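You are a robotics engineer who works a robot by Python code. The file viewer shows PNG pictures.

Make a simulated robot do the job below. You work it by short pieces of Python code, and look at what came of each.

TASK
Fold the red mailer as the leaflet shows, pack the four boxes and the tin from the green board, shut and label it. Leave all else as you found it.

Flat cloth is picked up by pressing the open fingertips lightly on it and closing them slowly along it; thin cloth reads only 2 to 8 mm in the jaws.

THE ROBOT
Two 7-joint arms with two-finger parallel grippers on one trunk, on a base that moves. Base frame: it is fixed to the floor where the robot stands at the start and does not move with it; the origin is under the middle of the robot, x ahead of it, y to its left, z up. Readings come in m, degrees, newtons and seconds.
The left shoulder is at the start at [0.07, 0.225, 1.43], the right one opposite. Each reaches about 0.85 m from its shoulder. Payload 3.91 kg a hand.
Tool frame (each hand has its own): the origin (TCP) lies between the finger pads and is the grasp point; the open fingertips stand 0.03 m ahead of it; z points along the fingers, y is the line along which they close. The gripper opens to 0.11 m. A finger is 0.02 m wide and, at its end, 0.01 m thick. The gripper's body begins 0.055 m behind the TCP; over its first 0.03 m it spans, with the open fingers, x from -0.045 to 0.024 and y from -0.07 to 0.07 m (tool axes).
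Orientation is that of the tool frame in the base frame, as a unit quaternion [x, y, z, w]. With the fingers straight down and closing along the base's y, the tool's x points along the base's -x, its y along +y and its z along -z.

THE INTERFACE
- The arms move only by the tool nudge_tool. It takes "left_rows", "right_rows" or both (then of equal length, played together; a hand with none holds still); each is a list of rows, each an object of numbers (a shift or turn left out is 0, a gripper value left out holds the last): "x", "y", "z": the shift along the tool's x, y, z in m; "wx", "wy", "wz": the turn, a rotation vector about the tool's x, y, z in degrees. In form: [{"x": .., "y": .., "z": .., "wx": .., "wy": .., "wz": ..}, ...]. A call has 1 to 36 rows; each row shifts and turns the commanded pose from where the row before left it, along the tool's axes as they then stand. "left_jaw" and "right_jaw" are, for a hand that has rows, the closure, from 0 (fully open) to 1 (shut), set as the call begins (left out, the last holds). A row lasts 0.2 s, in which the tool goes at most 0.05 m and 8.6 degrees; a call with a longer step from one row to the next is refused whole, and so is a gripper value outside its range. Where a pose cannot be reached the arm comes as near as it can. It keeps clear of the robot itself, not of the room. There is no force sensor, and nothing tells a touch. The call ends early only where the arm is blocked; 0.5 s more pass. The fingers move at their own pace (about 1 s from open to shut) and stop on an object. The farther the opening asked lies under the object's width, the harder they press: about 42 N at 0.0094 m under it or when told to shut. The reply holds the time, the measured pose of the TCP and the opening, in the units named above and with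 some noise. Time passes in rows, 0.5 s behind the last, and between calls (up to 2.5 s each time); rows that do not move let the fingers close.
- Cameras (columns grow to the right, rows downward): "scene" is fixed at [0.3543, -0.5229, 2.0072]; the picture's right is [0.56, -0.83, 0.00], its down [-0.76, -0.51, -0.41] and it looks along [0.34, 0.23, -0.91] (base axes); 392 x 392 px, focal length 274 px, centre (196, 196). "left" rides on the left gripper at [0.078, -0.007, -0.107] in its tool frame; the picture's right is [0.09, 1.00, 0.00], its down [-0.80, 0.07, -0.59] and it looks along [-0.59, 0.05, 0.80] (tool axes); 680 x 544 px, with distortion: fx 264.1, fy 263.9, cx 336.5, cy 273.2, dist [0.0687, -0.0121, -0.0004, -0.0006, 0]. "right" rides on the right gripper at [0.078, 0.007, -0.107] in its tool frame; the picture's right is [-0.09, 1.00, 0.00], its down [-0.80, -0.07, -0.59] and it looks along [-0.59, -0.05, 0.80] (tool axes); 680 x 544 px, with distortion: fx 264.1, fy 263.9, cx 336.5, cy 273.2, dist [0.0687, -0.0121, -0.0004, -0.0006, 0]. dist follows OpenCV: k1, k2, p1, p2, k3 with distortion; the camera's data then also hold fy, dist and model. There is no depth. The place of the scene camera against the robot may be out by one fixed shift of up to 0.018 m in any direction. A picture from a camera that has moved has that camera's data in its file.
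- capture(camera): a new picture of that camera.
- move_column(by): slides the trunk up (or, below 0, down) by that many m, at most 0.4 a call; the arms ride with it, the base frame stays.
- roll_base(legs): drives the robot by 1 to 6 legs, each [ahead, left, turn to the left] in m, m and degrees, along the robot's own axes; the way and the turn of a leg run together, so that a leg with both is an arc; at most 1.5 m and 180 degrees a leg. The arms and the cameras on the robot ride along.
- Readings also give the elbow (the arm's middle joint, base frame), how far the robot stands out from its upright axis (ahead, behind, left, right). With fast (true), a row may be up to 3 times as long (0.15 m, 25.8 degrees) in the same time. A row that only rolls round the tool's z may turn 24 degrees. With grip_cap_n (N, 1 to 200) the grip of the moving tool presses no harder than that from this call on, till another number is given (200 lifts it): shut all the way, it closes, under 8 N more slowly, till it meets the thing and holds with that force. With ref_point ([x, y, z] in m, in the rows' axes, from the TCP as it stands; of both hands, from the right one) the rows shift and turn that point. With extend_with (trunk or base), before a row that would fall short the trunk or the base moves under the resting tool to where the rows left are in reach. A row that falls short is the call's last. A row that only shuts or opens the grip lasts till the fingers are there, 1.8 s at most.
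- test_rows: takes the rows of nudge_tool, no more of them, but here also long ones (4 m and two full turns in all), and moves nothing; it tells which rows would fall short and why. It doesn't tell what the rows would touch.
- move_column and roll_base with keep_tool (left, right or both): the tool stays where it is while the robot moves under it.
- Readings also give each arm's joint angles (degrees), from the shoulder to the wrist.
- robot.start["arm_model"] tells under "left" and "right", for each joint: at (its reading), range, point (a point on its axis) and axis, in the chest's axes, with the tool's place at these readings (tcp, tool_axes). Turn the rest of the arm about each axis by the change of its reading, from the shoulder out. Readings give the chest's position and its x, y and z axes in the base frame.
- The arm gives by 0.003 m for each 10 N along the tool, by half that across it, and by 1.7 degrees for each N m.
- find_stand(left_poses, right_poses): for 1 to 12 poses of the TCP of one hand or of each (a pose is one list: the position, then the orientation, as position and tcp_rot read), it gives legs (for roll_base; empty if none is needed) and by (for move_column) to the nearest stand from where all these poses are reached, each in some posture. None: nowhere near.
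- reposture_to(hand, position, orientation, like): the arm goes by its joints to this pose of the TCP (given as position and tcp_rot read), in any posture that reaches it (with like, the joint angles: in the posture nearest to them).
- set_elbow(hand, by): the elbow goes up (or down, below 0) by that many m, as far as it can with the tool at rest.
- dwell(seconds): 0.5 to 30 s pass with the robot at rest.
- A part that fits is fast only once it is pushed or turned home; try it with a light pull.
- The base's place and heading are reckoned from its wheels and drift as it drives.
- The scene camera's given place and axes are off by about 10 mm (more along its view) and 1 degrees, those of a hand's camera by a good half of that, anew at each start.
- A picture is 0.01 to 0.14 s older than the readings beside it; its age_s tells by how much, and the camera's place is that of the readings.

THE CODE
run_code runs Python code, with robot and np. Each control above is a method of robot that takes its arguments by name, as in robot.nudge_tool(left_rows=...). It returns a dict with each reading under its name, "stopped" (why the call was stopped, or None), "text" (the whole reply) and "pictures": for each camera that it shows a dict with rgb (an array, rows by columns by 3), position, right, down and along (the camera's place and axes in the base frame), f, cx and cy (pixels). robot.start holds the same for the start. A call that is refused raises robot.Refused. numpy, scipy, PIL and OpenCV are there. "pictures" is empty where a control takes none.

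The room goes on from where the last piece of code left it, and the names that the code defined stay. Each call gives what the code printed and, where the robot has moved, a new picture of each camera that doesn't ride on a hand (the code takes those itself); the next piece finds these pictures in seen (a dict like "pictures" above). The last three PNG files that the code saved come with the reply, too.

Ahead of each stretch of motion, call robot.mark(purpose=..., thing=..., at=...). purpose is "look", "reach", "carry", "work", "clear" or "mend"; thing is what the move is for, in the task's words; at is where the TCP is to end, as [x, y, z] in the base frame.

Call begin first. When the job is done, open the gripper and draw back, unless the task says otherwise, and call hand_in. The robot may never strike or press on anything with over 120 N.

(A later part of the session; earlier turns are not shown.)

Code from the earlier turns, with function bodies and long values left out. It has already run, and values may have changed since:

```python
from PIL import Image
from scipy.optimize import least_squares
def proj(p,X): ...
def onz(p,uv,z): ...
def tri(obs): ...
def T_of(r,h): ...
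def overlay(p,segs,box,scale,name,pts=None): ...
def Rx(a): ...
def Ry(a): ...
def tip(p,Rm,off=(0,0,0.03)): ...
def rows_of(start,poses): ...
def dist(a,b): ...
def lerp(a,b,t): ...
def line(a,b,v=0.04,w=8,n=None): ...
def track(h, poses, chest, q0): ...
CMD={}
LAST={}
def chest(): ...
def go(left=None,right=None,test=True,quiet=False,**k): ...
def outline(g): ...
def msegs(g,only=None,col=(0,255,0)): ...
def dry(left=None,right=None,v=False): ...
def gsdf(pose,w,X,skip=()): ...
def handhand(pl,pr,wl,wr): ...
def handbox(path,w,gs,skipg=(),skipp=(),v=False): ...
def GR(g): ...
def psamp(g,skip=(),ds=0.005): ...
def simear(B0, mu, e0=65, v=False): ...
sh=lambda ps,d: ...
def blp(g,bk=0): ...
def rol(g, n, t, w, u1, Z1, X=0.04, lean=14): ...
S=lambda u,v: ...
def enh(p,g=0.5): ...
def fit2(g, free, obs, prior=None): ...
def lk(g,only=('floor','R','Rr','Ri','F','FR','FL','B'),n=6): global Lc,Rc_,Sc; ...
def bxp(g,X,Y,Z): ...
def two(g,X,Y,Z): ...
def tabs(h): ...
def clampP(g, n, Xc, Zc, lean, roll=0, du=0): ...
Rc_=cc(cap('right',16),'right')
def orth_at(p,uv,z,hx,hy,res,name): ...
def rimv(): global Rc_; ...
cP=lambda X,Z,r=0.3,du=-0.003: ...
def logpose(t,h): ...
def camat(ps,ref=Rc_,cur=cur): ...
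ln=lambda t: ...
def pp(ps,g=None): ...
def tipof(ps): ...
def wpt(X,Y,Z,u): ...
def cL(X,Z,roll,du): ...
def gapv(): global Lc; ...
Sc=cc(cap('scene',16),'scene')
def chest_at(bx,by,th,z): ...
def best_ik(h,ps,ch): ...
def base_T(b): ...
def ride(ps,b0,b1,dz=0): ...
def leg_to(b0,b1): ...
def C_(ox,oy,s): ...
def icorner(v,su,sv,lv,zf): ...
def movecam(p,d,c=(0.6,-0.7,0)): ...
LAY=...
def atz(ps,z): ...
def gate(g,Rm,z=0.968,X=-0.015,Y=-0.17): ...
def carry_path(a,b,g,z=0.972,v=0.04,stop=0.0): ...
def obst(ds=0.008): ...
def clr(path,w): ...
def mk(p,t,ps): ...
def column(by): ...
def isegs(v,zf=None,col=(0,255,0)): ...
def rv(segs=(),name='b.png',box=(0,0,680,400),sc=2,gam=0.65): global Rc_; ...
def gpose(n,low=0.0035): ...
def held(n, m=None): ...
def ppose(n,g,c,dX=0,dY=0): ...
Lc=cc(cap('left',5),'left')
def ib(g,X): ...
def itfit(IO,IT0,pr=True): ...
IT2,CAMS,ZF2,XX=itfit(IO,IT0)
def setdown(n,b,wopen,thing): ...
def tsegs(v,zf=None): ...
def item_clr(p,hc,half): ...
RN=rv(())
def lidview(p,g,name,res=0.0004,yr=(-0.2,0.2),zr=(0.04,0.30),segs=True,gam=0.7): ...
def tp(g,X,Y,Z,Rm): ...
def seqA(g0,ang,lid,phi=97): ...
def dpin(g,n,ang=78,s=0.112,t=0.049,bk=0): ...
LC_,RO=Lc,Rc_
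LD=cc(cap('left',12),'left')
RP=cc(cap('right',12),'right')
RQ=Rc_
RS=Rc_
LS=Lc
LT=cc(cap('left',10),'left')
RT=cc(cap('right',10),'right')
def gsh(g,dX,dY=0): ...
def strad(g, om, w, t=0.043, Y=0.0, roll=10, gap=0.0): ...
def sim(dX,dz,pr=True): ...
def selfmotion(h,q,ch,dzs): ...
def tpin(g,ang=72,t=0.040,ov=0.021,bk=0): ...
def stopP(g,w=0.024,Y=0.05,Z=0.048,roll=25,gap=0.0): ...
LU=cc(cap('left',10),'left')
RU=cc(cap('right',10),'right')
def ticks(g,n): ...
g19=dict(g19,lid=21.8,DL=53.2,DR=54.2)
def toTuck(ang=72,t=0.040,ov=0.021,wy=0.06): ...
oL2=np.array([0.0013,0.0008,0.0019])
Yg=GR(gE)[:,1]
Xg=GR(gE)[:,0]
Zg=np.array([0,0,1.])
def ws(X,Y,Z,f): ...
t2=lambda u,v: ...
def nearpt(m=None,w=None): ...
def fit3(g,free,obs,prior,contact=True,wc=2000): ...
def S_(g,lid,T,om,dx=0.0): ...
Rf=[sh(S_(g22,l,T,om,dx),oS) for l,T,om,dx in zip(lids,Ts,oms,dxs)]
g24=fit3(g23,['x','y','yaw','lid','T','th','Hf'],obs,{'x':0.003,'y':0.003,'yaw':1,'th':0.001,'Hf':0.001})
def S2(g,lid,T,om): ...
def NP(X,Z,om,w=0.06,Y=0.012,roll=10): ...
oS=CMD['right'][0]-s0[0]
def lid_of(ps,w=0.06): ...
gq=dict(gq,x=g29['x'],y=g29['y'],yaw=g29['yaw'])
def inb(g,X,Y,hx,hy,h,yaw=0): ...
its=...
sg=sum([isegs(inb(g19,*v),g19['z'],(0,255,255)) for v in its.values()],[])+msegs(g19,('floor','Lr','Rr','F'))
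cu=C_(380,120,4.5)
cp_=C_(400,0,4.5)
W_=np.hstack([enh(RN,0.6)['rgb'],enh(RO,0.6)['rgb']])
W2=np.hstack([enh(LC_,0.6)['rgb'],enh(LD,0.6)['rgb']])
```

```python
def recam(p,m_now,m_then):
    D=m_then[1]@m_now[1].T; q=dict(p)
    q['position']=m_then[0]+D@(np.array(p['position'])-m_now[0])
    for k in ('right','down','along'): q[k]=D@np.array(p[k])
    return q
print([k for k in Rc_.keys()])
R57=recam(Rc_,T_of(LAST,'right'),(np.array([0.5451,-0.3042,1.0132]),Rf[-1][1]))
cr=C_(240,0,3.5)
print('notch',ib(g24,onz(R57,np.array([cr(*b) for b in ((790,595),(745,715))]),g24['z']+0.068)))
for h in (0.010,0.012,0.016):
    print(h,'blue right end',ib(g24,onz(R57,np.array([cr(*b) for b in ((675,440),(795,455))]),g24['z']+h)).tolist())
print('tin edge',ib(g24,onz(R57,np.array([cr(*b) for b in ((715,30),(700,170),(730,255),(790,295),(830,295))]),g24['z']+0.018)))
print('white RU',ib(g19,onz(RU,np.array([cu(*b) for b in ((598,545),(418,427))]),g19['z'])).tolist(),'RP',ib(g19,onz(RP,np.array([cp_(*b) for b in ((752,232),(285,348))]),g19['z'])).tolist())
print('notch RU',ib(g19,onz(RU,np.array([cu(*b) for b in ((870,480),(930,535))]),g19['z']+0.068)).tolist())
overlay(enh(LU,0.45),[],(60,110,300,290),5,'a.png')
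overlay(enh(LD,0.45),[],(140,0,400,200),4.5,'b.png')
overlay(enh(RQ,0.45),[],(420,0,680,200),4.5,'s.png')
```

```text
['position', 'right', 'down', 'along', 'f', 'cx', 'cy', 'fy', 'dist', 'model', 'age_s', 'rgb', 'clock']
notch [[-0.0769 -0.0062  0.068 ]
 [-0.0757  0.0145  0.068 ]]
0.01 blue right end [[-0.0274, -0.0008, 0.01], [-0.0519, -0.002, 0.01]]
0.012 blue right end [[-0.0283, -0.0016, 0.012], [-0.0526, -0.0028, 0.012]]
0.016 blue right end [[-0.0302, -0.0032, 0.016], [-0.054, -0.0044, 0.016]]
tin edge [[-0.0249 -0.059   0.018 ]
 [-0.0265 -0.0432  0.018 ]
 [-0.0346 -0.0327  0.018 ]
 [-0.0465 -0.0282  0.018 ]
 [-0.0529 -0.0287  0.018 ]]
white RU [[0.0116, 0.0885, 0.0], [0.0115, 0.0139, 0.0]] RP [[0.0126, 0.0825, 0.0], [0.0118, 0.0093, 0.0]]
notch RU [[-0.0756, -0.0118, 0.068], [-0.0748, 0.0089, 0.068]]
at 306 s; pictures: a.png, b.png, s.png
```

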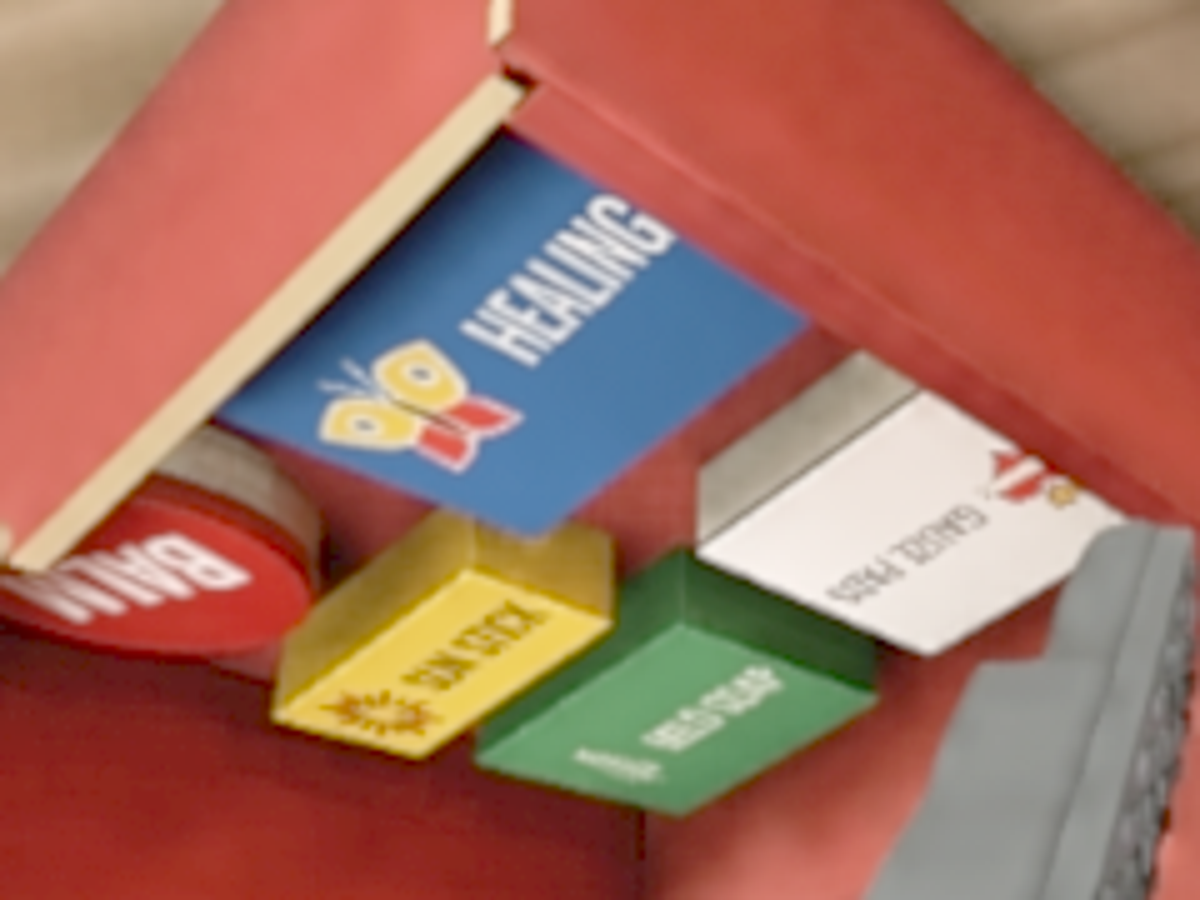

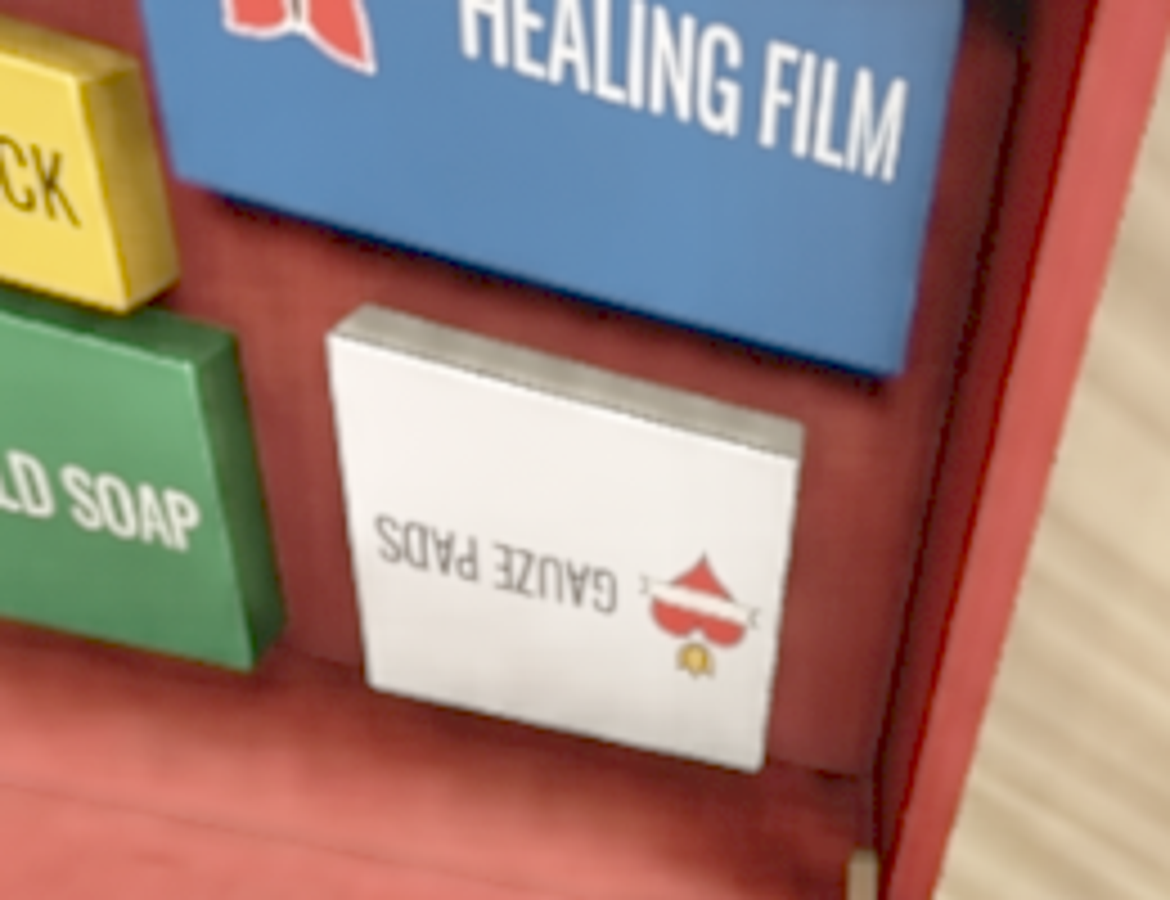

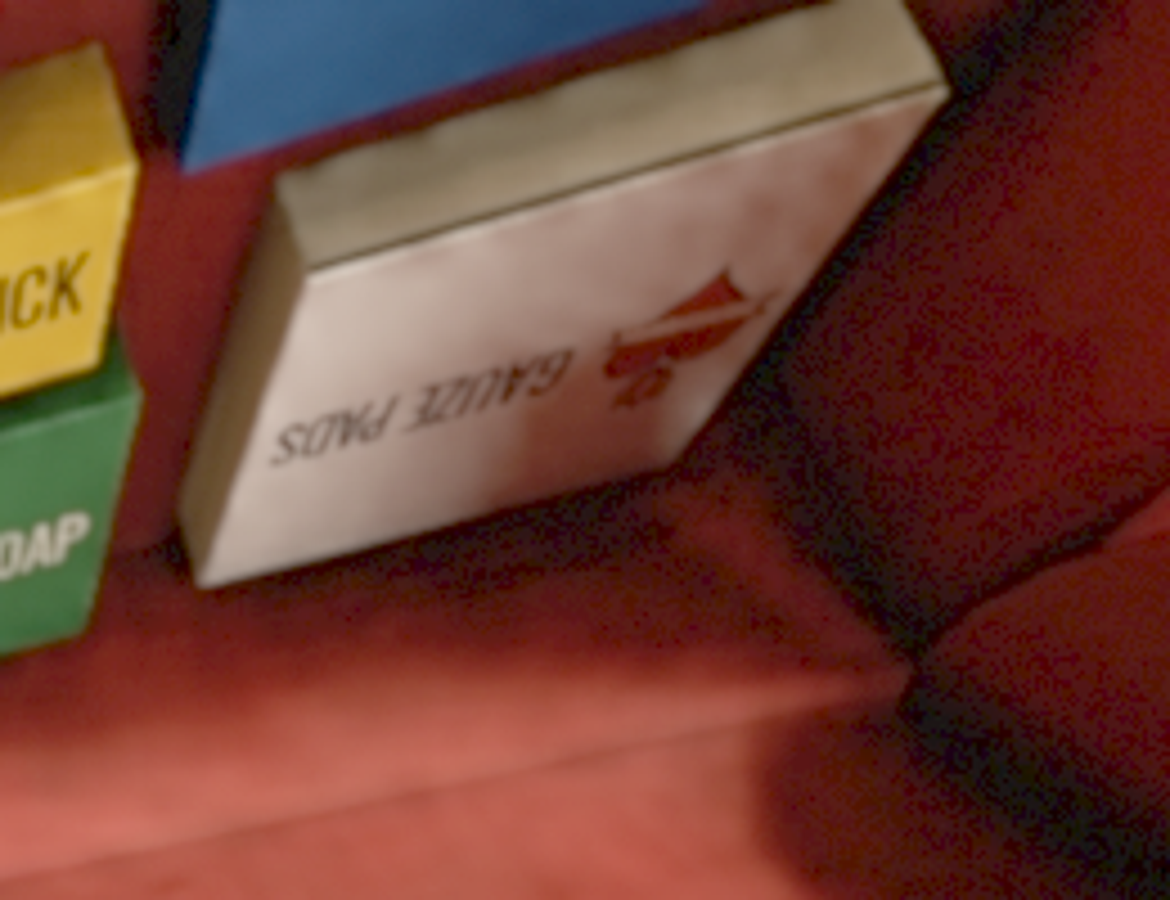

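```python
def circ(P,r=0.025):
    P=np.array(P)[:,:2]; s=least_squares(lambda c:np.linalg.norm(P-c,axis=1)-r,[-0.04,-0.057]); return s.x.round(4),(s.fun*1000).round(1)
h=0.018
print('R57',circ(ib(g24,onz(R57,np.array([cr(*b) for b in ((715,30),(700,170),(730,255),(790,295),(830,295))]),g24['z']+h))))
cl=C_(60,110,5)
print('LU top',circ(ib(g19,onz(LU,np.array([cl(*b) for b in ((310,590),(250,525),(165,490),(100,650),(200,657),(280,637))]),g19['z']+h))))
print('LU foot',circ(ib(g19,onz(LU,np.array([cl(*b) for b in ((215,425),(285,465),(325,520))]),g19['z']))))
print('LU yellow top',ib(g19,onz(LU,np.array([cl(*b) for b in ((272,720),(465,572),(610,622),(420,757))]),g19['z']+0.0195)).tolist())
print('LU white top',ib(g19,onz(LU,np.array([cl(*b) for b in ((697,553),(930,657))]),g19['z']+0.0186)).tolist())
print('LU green top',ib(g19,onz(LU,np.array([cl(*b) for b in ((475,765),(680,622),(877,697),(682,815))]),g19['z']+0.0205)).tolist())
print('LU blue',ib(g19,onz(LU,np.array([cl(*b) for b in ((540,540),(808,322),(215,415))]),g19['z']+0.014)).tolist())
print('LU front wall inner top',ib(g19,onz(LU,np.array([cl(*b) for b in ((520,98),(215,415),(45,565))]),g19['z']+0.068)).tolist())
print('RU top',circ(ib(g19,onz(RU,np.array([cu(*b) for b in ((340,235),(380,278),(450,296),(520,288),(570,265))]),g19['z']+h))))
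print('RU yellow top',ib(g19,onz(RU,np.array([cu(*b) for b in ((265,267),(447,397),(335,450))]),g19['z']+0.0195)).tolist())
overlay(enh(RP,0.45),[],(320,0,480,140),7,'a.png')
overlay(enh(RN,0.45),[],(140,0,680,300),2.4,'b.png')
```

```text
R57 (array([-0.0492, -0.0532]), array([ 0. , -0.2,  0.2,  0.1, -0.2]))
LU top (array([-0.0491, -0.0578]), array([-1. ,  1.8,  2.9,  3. ,  1.8, -0.9]))
LU foot (array([-0.0501, -0.0574]), array([ 0.1, -0.2,  0.1]))
LU yellow top [[-0.015, -0.0926, 0.0195], [-0.0151, -0.0215, 0.0195], [0.0105, -0.0207, 0.0195], [0.0113, -0.0928, 0.0195]]
LU white top [[0.0096, 0.0088, 0.0186], [0.0656, 0.0076, 0.0186]]
LU green top [[0.0202, -0.0885, 0.0205], [0.0188, -0.0111, 0.0205], [0.066, -0.0111, 0.0205], [0.0675, -0.0875, 0.0205]]
LU blue [[-0.008, -0.0112, 0.014], [-0.0094, 0.0684, 0.014], [-0.0548, -0.0121, 0.014]]
LU front wall inner top [[-0.0749, 0.1163, 0.068], [-0.0743, 0.0558, 0.068], [-0.0754, 0.0163, 0.068]]
RU top (array([-0.0489, -0.0548]), array([-0.1, -0.4,  0.4,  0.6, -0.8]))
RU yellow top [[-0.0141, -0.0701, 0.0195], [-0.0134, -0.0139, 0.0195], [0.0129, -0.0136, 0.0195]]
at 306 s; pictures: a.png, b.png
```

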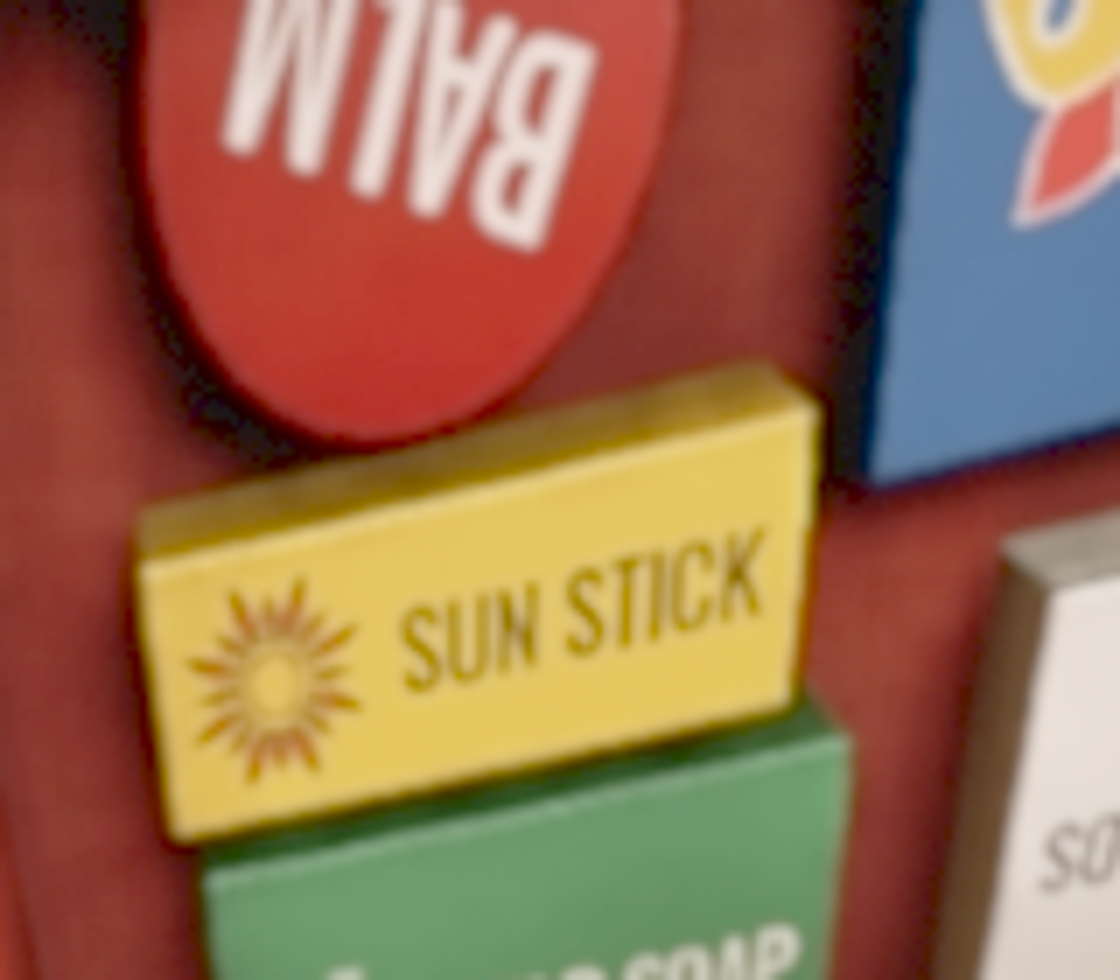

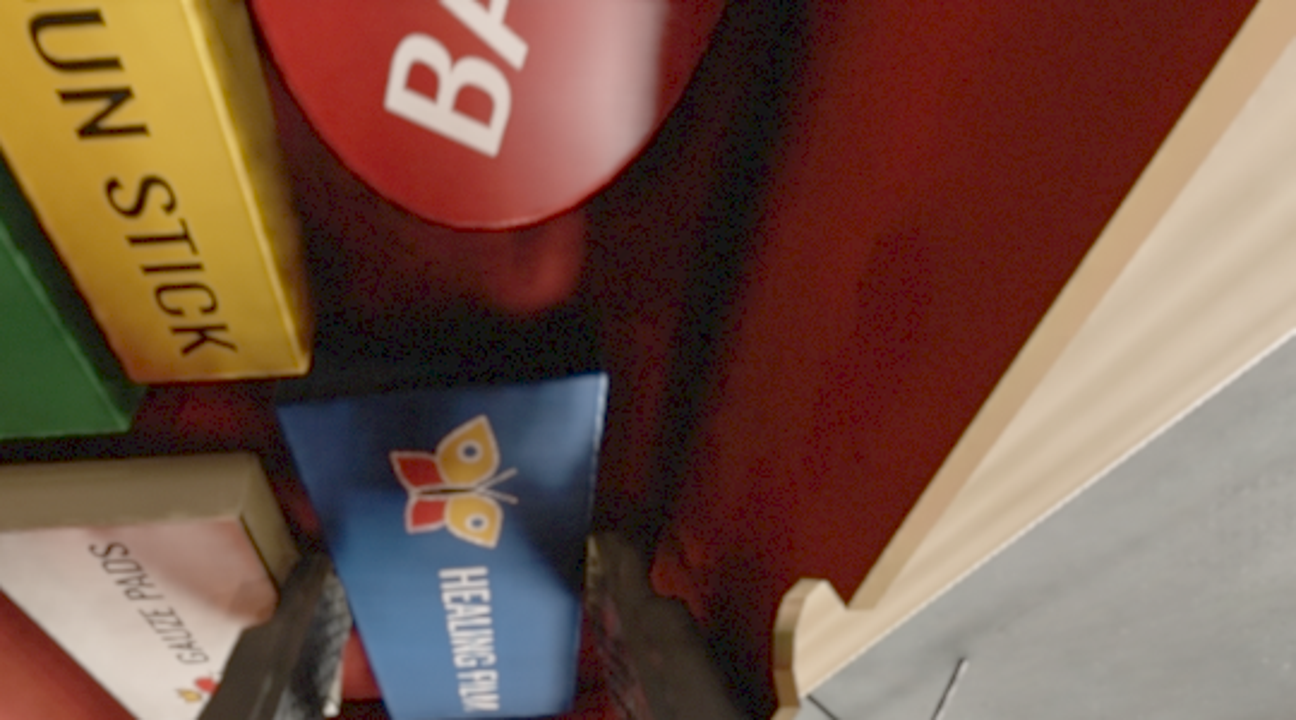

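```python
print(np.round(outline(gq)['FL'],4))
cp2=C_(320,0,7); cn=C_(140,0,2.4)
print('RP tin',circ(ib(g19,onz(RP,np.array([cp2(*b) for b in ((145,100),(190,320),(370,442),(560,340),(680,50))]),g19['z']+0.018))))
print('RN tin',circ(ib(g19,onz(RN,np.array([cn(*b) for b in ((255,15),(330,150),(480,228),(610,180),(720,15))]),g19['z']+0.018))))
print('RN wall top',ib(g19,onz(RN,np.array([cn(*b) for b in ((1255,0),(1000,370),(848,603))]),g19['z']+0.068)).tolist())
# present wall lean
for nm,pts in (('wall inner',((824,0),(796,370),(772,640))),('wall outer',((843,0),(806,370),(781,640)))):
    print(nm,ib(gq,onz(Rc_,np.array([t2(*b) for b in pts]),gq['z']+0.068)).tolist())
print('crease',ib(gq,onz(Rc_,np.array([t2(*b) for b in ((786,0),(768,370),(755,640))]),gq['z']+0.082)).tolist())
print('hinge',ib(gq,onz(Rc_,np.array([t2(*b) for b in ((0,65),(200,320),(400,575))]),gq['z']+0.0685)).tolist())
print('notch',ib(gq,onz(Rc_,np.array([t2(*b) for b in ((800,394),(790,465))]),gq['z']+0.068)).tolist())
print('finger pad edge',ib(gq,nearpt()).tolist(),proj(Rc_,np.array(nearpt()))*2)
seq=[(-0.0875,0.072,100),(-0.078,0.072,100),(-0.078,0.064,100),(-0.088,0.063,100),(-0.088,0.063,96),(-0.088,0.063,92),(-0.088,0.063,89)]
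Rl=[sh(NP(*s,w=0.082,Y=0.02),oS) for s in seq]
dry(None,Rl,v=True)
```

```text
[[0.002  0.    ]
 [0.002  0.0683]
 [0.0058 0.0723]
 [0.048  0.0723]
 [0.0635 0.0483]
 [0.0635 0.    ]]
RP tin (array([-0.0407, -0.0575]), array([-0.7,  0.2,  0.1, -0.3, -0.3]))
RN tin (array([-0.0401, -0.0559]), array([-0.6,  0.1,  0.1,  0.2, -0.7]))
RN wall top [[-0.0724, -0.0563, 0.068], [-0.072, -0.0388, 0.068], [-0.0723, -0.0137, 0.068]]
wall inner [[-0.0789, -0.0704, 0.068], [-0.0805, -0.0141, 0.068], [-0.0813, 0.0979, 0.068]]
wall outer [[-0.0815, -0.0701, 0.068], [-0.0827, -0.0142, 0.068], [-0.0846, 0.0972, 0.068]]
crease [[-0.0742, -0.0717, 0.082], [-0.0748, -0.022, 0.082], [-0.0754, 0.0774, 0.082]]
hinge [[0.0708, -0.07, 0.0685], [0.0701, -0.0229, 0.0685], [0.0679, 0.0794, 0.0685]]
notch [[-0.082, -0.0081, 0.068], [-0.0814, 0.0129, 0.068]]
finger pad edge [[-0.088, 0.0304, 0.0627], [-0.0875, 0.0121, 0.0595]] [[808.6018 501.0969]
 [814.0879 443.1669]]
every row is in reach
right 7 end [  86.    3. -118.   70.  -53.   10.   71.    0.] min [  86.    3. -118.   70.  -53.   -5.   71.    0.] max [  89.    7. -118.   83.  -49.   10.   76.    0.]
[[  89.    7. -118.   83.  -50.   -5.   76.    0.]
 [  89.    7. -118.   81.  -50.   -3.   75.    0.]
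 [  88.    6. -118.   80.  -49.   -4.   75.    0.]
 [  88.    7. -118.   82.  -49.   -5.   76.    0.]
 [  88.    6. -118.   78.  -51.    0.   74.    0.]
 [  87.    4. -118.   74.  -52.    6.   72.    0.]
 [  86.    3. -118.   70.  -53.   10.   71.    0.]]
at 306 s; pictures: scene
```

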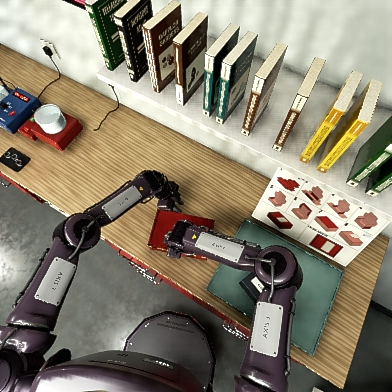

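```python
c1=CMD['right']; u1=sh(c1,[0,0,0.026])
mk('mend','red mailer lid',u1)
go(None,line(c1,u1,n=2))
print(lid_of(T_of(LAST,'right'),0.082),ib(gq,nearpt()))
lk(None)
Lx,Rx_=Lc,Rc_
overlay(enh(Lc,0.6),[],(0,0,680,400),2,'a.png')
overlay(enh(Rc_,0.6),[],(0,0,680,400),2,'b.png')
overlay(enh(Sc,0.7),[],(120,160,260,300),8,'s.png')
```

```text
EXTRA ["right joints allow a turn about the tool's z of: [120.0, -270.0]"]
left pos [ 0.6757 -0.2195  0.9447] meas-cmd mm [-1.9 -3.1 -0.9] deg [ 0.  -0.3 -0.3] w 0.0237 q [  82    5 -130   37  -34   42   55]
right pos [ 0.5419 -0.3062  0.9795] meas-cmd mm [-1.7 -2.8 -0.7] deg [ 0.1 -0.3 -0.1] w 0.0815 q [  92   10 -118   89  -50   -6   79]
t 306.9 stopped None base [0.1035, -0.5192, 22.5] chest [0.1088, -0.5181, 1.3707]
(72.6, 0.0857) [[-0.0881  0.031   0.0822]
 [-0.0877  0.0127  0.079 ]]
at 307 s; pictures: scene, a.png, b.png, s.png
```

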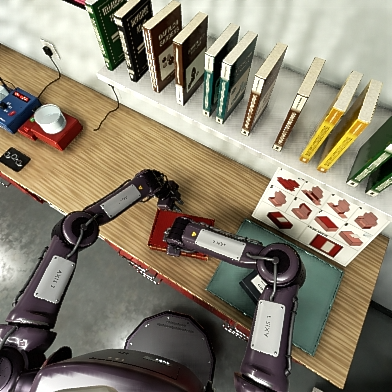

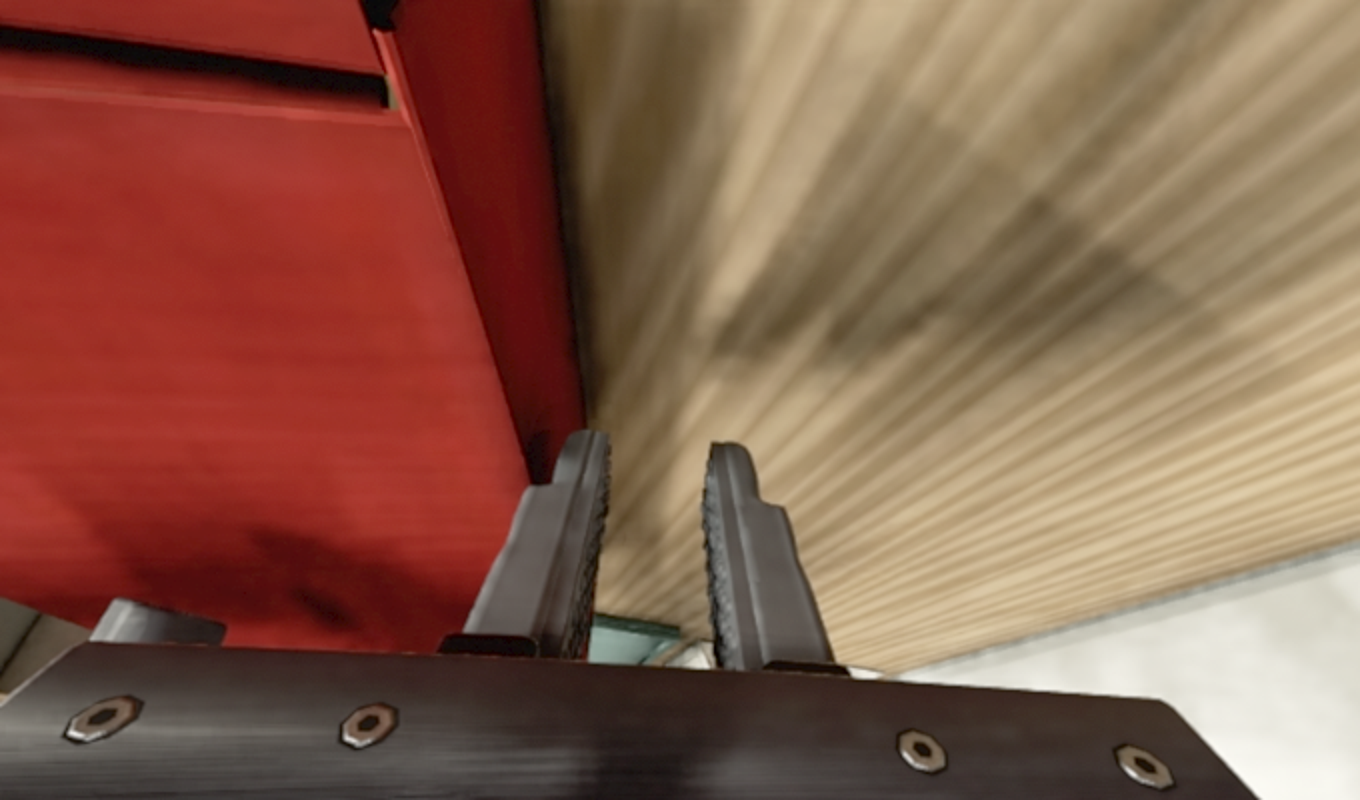

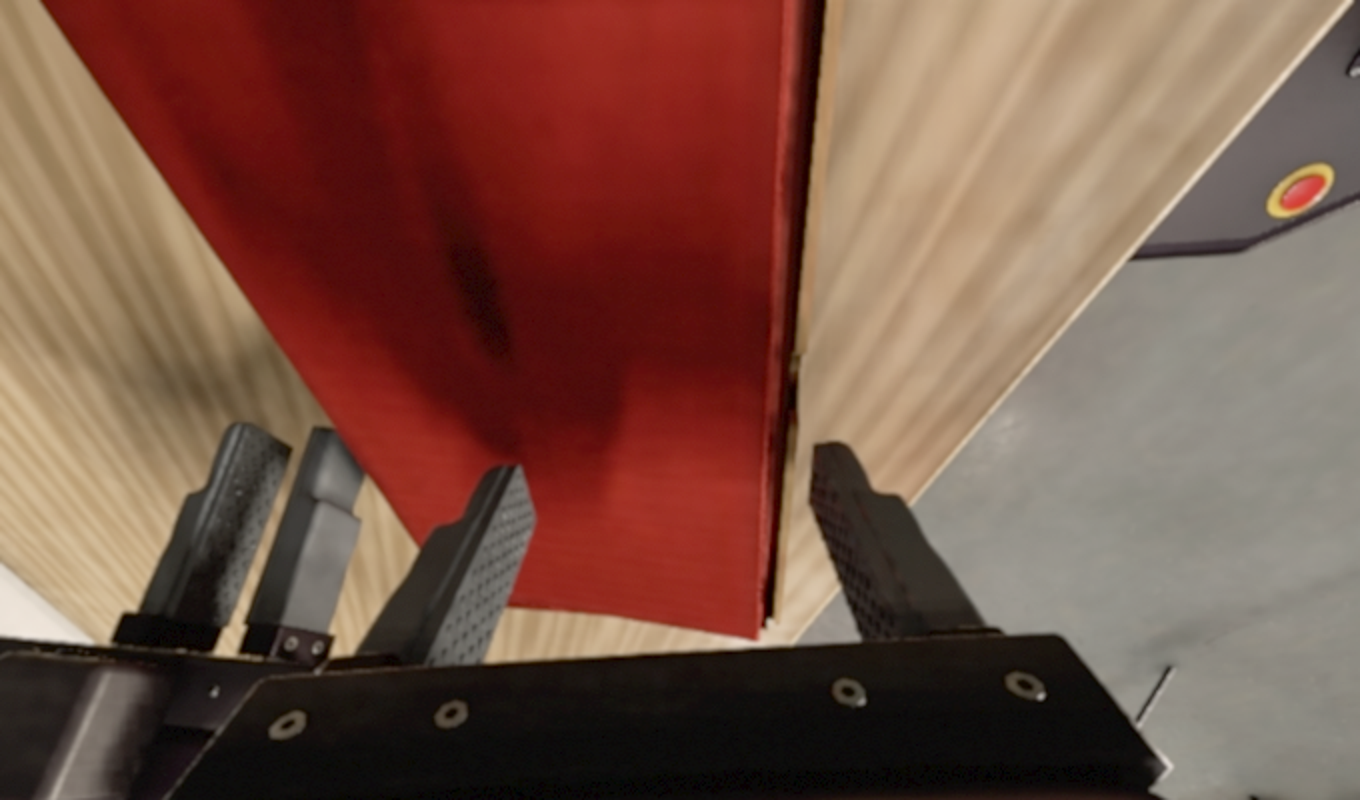

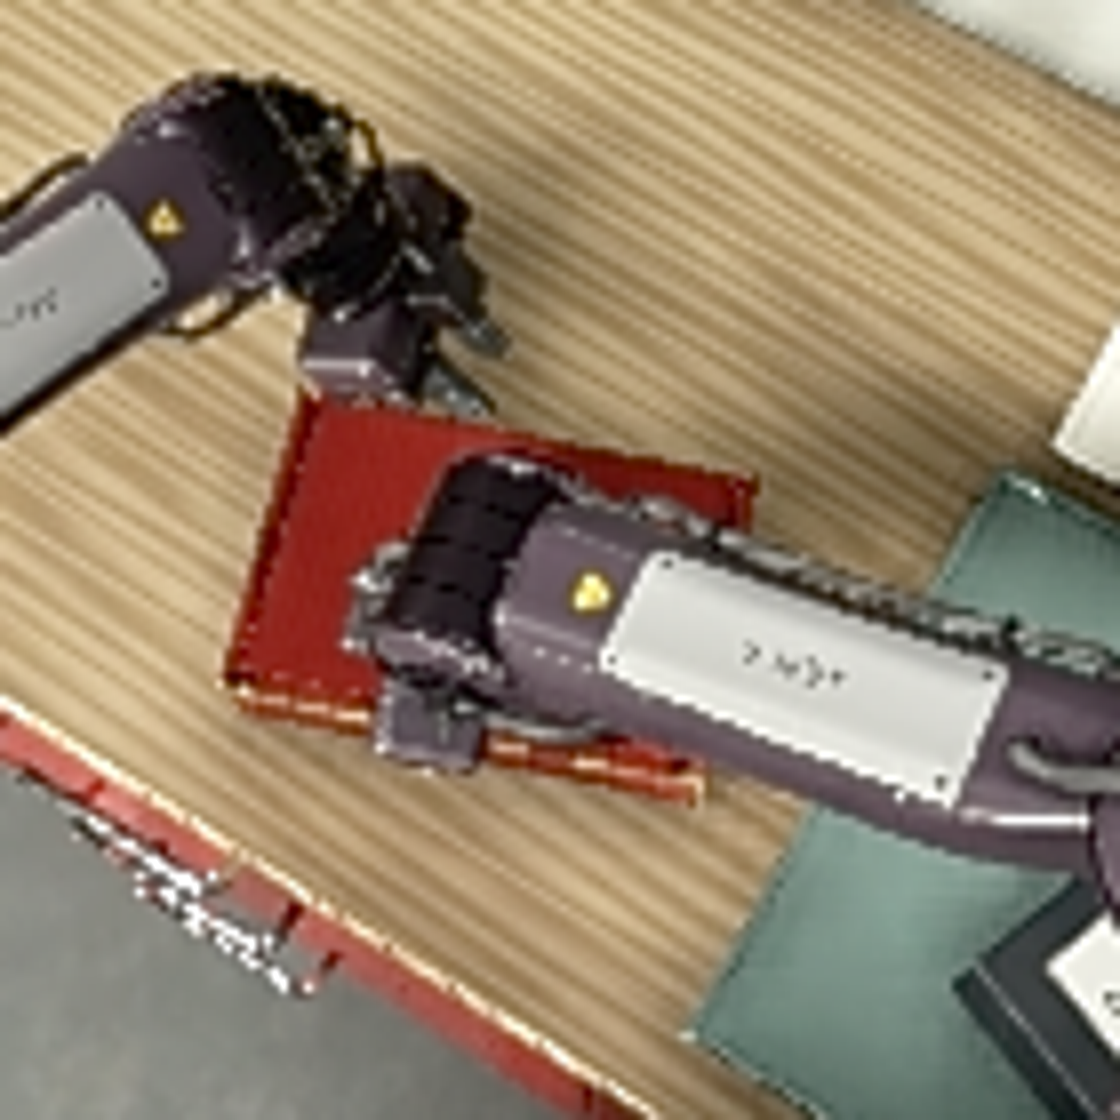

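```python
gB=dict(gq,lid=84.3,T=92,F=85,DL=88,DR=88)
def LP(X,Y,Z,roll,pitch):
    return tip(bxp(gB,X,Y,Z),GR(gB)@Rx(-roll)@Ry(-pitch)@np.c_[[0,1,0],[1,0,0],[0,0,-1]])
print(pp(T_of(LAST,'left'),gB))
for Y,roll,pitch,X in ((0.0,25,0,0.138),(0.0,25,10,0.141),(-0.01,30,12,0.142),(-0.01,35,15,0.143),(-0.01,25,15,0.143),(-0.02,30,18,0.145)):
    a=LP(X,Y,0.052,roll,pitch); b=sh(a,-0.09*Xg)
    Pth=line(CMD['left'],a,v=0.03,w=6)
    q=track('left',Pth+line(a,b,n=4),chest(),LAST['left_joint angles'])
    print(Y,roll,pitch,len(Pth),q[len(Pth)-1].round(0),q[-1].round(0),robot.test_rows(left_rows=rows_of(CMD['left'],Pth))['text'][:60])
    for d in (0.04,0.045,0.05):
        X_,N_=psamp(gB); dd=gsdf(sh(a,-d*Xg),0.024,X_); d2=gsdf(sh(a,-d*Xg),0.024,X_,('tip','fin')); print('    ',d,round(dd[0],4),dd[1],N_[dd[2]],ib(gB,X_[dd[2]])[0],round(d2[0],3),d2[1])
```

```text
tcp [0.103 0.047 0.082] tip [0.103 0.034 0.055] z [ 0.   -0.42 -0.91] x [ 0.    0.91 -0.42] y [ 1. -0.  0.]
0.0 25 0 2 [  82.   -4. -143.   28.  -20.   52.   72.  118.] [  89.    9. -136.   59.  -23.   31.   69.    0.] left hand would fall short: row 2 (row 2: joint 3, 4 at its 
     0.04 0.0028 tip lid [ 0.0742 -0.      0.0658] 0.045 car
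     0.045 -0.0022 tip lid [ 0.0742 -0.      0.0658] 0.045 car
     0.05 -0.0032 tip B [0.0728 0.01   0.0635] 0.045 car
0.0 25 10 2 [  79.    0. -128.   31.  -29.   34.   58.    0.] [  84.   18. -121.   69.  -31.   11.   60.    0.] every row is in reach
     0.04 0.0011 fin B [0.0728 0.0184 0.0673] 0.039 body
     0.045 -0.0026 tip lid [0.0742 0.0122 0.0658] 0.039 body
     0.05 -0.0041 tip B [0.0728 0.0035 0.057 ] 0.038 body
-0.01 30 12 3 [  77.    4. -123.   34.  -25.   31.   57.    0.] [  82.   21. -119.   70.  -26.   10.   59.    0.] every row is in reach
     0.04 -0.0004 fin B [0.0728 0.0092 0.0673] 0.032 body
     0.045 -0.0025 tip lid [0.0742 0.0031 0.0658] 0.032 body
     0.05 -0.0044 tip B [ 0.0728 -0.0095  0.0635] 0.031 body
-0.01 35 15 3 [  76.    9. -119.   40.  -21.   27.   56.    0.] [  79.   25. -117.   73.  -20.    8.   57.    0.] every row is in reach
     0.04 -0.0024 fin B [0.0728 0.0092 0.0673] 0.024 body
     0.045 -0.0026 tip lid [0.0742 0.0031 0.0658] 0.023 body
     0.05 -0.004 tip B [ 0.0728 -0.003   0.0635] 0.023 body
-0.01 25 15 3 [  80.    4. -124.   39.  -27.   23.   58.    0.] [  84.   19. -122.   73.  -27.    4.   62.    0.] every row is in reach
     0.04 -0.0009 fin B [0.0728 0.0061 0.0673] 0.033 body
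     0.045 -0.0027 tip lid [0.0742 0.0031 0.0658] 0.033 body
     0.05 -0.0043 tip B [ 0.0728 -0.0095  0.0635] 0.032 body
-0.02 30 18 4 [  78.    7. -121.   43.  -23.   19.   58.    0.] [  81.   21. -120.   75.  -22.    1.   60.    0.] every row is in reach
     0.04 -0.0021 fin B [ 0.0728 -0.0031  0.0673] 0.025 body
     0.045 -0.0022 fin B [ 0.0728 -0.0031  0.0673] 0.025 body
     0.05 -0.0044 tip B [ 0.0728 -0.0095  0.0635] 0.024 body
at 307 s; pictures: scene
```

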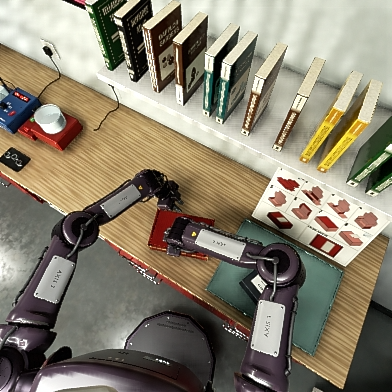

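```python
a=LP(0.150,-0.012,0.042,28,19); b=LP(0.058,-0.012,0.040,28,3)
Pth=line(CMD['left'],a,v=0.03,w=6); n=len(Pth)
rh=sh(CMD['right'],-0.047*Xg+0.012*Zg-0.02*Yg); Rp=line(CMD['right'],rh,n=n)
handbox(Pth,0.024,gB); handbox(Rp,0.082,gB)
X_,N_=psamp(gB)
for f in np.linspace(0,1,11):
    ps=lerp(a,b,f); dd=gsdf(ps,0.024,X_); print(round(f,1),round(dd[0],4),dd[1],N_[dd[2]],ib(gB,X_[dd[2]])[0])
gEnd=dict(gB,x=gB['x']-0.047*Xg[0],y=gB['y']-0.047*Xg[1]); handbox([b],0.024,gEnd); handbox([b],0.024,gEnd,skipg=('tip','fin')); handbox([rh],0.082,gEnd)
handhand(Pth+line(a,b,n=4),Rp,0.024,0.082)
dry(Pth+line(a,b,n=4),Rp,v=True)
print(dist(a,b),[bxp(gEnd,-0.083,s*0.12,0).round(3) for s in (1,-1)])
```

```text
box (0.016, 0, 'fin', 'lid') table (0.055, 3, 'fin')
box (0.022, 0, 'tip', 'lid') table (0.109, 0, 'fin')
0.0 0.019 body B [0.0728 0.0399 0.0673]
0.1 0.0211 body lid [0.0612 0.0427 0.0671]
0.2 0.0202 fin lid [0.0742 0.0153 0.0658]
0.3 0.0127 fin lid [0.0742 0.0122 0.0658]
0.4 0.0049 fin lid [0.0742 0.0122 0.0658]
0.5 -0.0025 fin lid [0.0742 0.0061 0.0658]
0.6 -0.005 fin B [0.0728 0.     0.0673]
0.7 -0.006 fin lid [0.0612 0.0037 0.0671]
0.8 -0.0061 fin lid [0.0547 0.0037 0.0677]
0.9 -0.0043 fin lid [0.0483 0.0037 0.0684]
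1.0 -0.0051 fin lid [0.0353 0.0037 0.0697]
box (0.003, 0, 'fin', 'lid') table (0.061, 0, 'fin')
box (0.029, 0, 'car', 'B') table (0.061, 0, 'fin')
box (0.019, 0, 'tip', 'lid') table (0.118, 0, 'fin')
hands (np.float64(0.042), 7, 'body', 'fin')
every row is in reach
left 8 end [  81.   12. -123.   55.  -31.   26.   58.    0.] min [  77.    5. -128.   36.  -31.   19.   56.    0.] max [  81.   12. -122.   55.  -23.   37.   58.    0.]
[[  80.    5. -128.   36.  -31.   37.   56.    0.]
 [  80.    6. -125.   39.  -29.   30.   57.    0.]
 [  78.    6. -123.   40.  -26.   24.   57.    0.]
 [  77.    6. -122.   41.  -23.   19.   58.    0.]
 [  78.    8. -122.   45.  -25.   20.   58.    0.]
 [  79.    9. -122.   49.  -27.   22.   58.    0.]
 [  80.   11. -122.   52.  -29.   24.   58.    0.]
 [  81.   12. -123.   55.  -31.   26.   58.    0.]]
right 8 end [  94.   14. -118.  100.  -52.  -10.   83.    0.] min [  92.   10. -118.   90.  -52.  -10.   79.    0.] max [  94.   14. -118.  100.  -51.   -6.   83.    0.]
[[  92.   10. -118.   90.  -51.   -6.   79.    0.]
 [  93.   12. -118.   93.  -51.   -7.   80.    0.]
 [  93.   13. -118.   97.  -51.   -9.   82.    0.]
 [  94.   14. -118.  100.  -52.  -10.   83.    0.]
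 [  94.   14. -118.  100.  -52.  -10.   83.    0.]
 [  94.   14. -118.  100.  -52.  -10.   83.    0.]
 [  94.   14. -118.  100.  -52.  -10.   83.    0.]
 [  94.   14. -118.  100.  -52.  -10.   83.    0.]]
(np.float64(0.08380847158816168), np.float64(16.000000000000004)) [array([ 0.432, -0.239,  0.862]), array([ 0.522, -0.462,  0.862])]
at 307 s; pictures: scene
```

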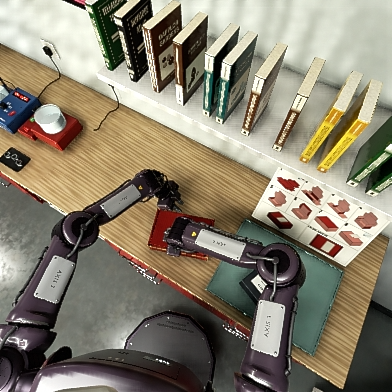

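```python
mk('mend','red mailer (tin under the tuck flap)',b)
go([sh(p_,oL2) for p_ in Pth],Rp,quiet=True)
go([sh(b,oL2)],None,fast=True)
lk(None)
overlay(enh(Lc,0.6),msegs(gEnd,('lid','B')),(0,0,680,400),2,'a.png')
overlay(enh(Rc_,0.6),msegs(gEnd,('lid','F')),(0,0,680,400),2,'b.png')
overlay(enh(Sc,0.7),msegs(gEnd,('lid','F')),(120,160,260,300),8,'s.png')
```

```text
EXTRA ["left joints allow a turn about the tool's z of: [250.0, -240.0]", "right joints allow a turn about the tool's z of: [100.0, -270.0]"]
EXTRA ["left joints allow a turn about the tool's z of: [250.0, -210.0]"]
left pos [ 0.6469 -0.2779  0.93  ] meas-cmd mm [-3.3 -0.1 -0.9] deg [ 0.3 -0.1 -0.1] w 0.0237 q [  82   13 -123   58  -30   24   59]
right pos [ 0.5054 -0.3425  0.9904] meas-cmd mm [-2.2 -2.9 -1.8] deg [-0.1 -0.4 -0.1] w 0.0815 q [  94   15 -117  102  -52  -11   84]
t 309.9 stopped None base [0.1034, -0.5192, 22.5] chest [0.1087, -0.5184, 1.3694]
at 310 s; pictures: scene, a.png, b.png, s.png
```

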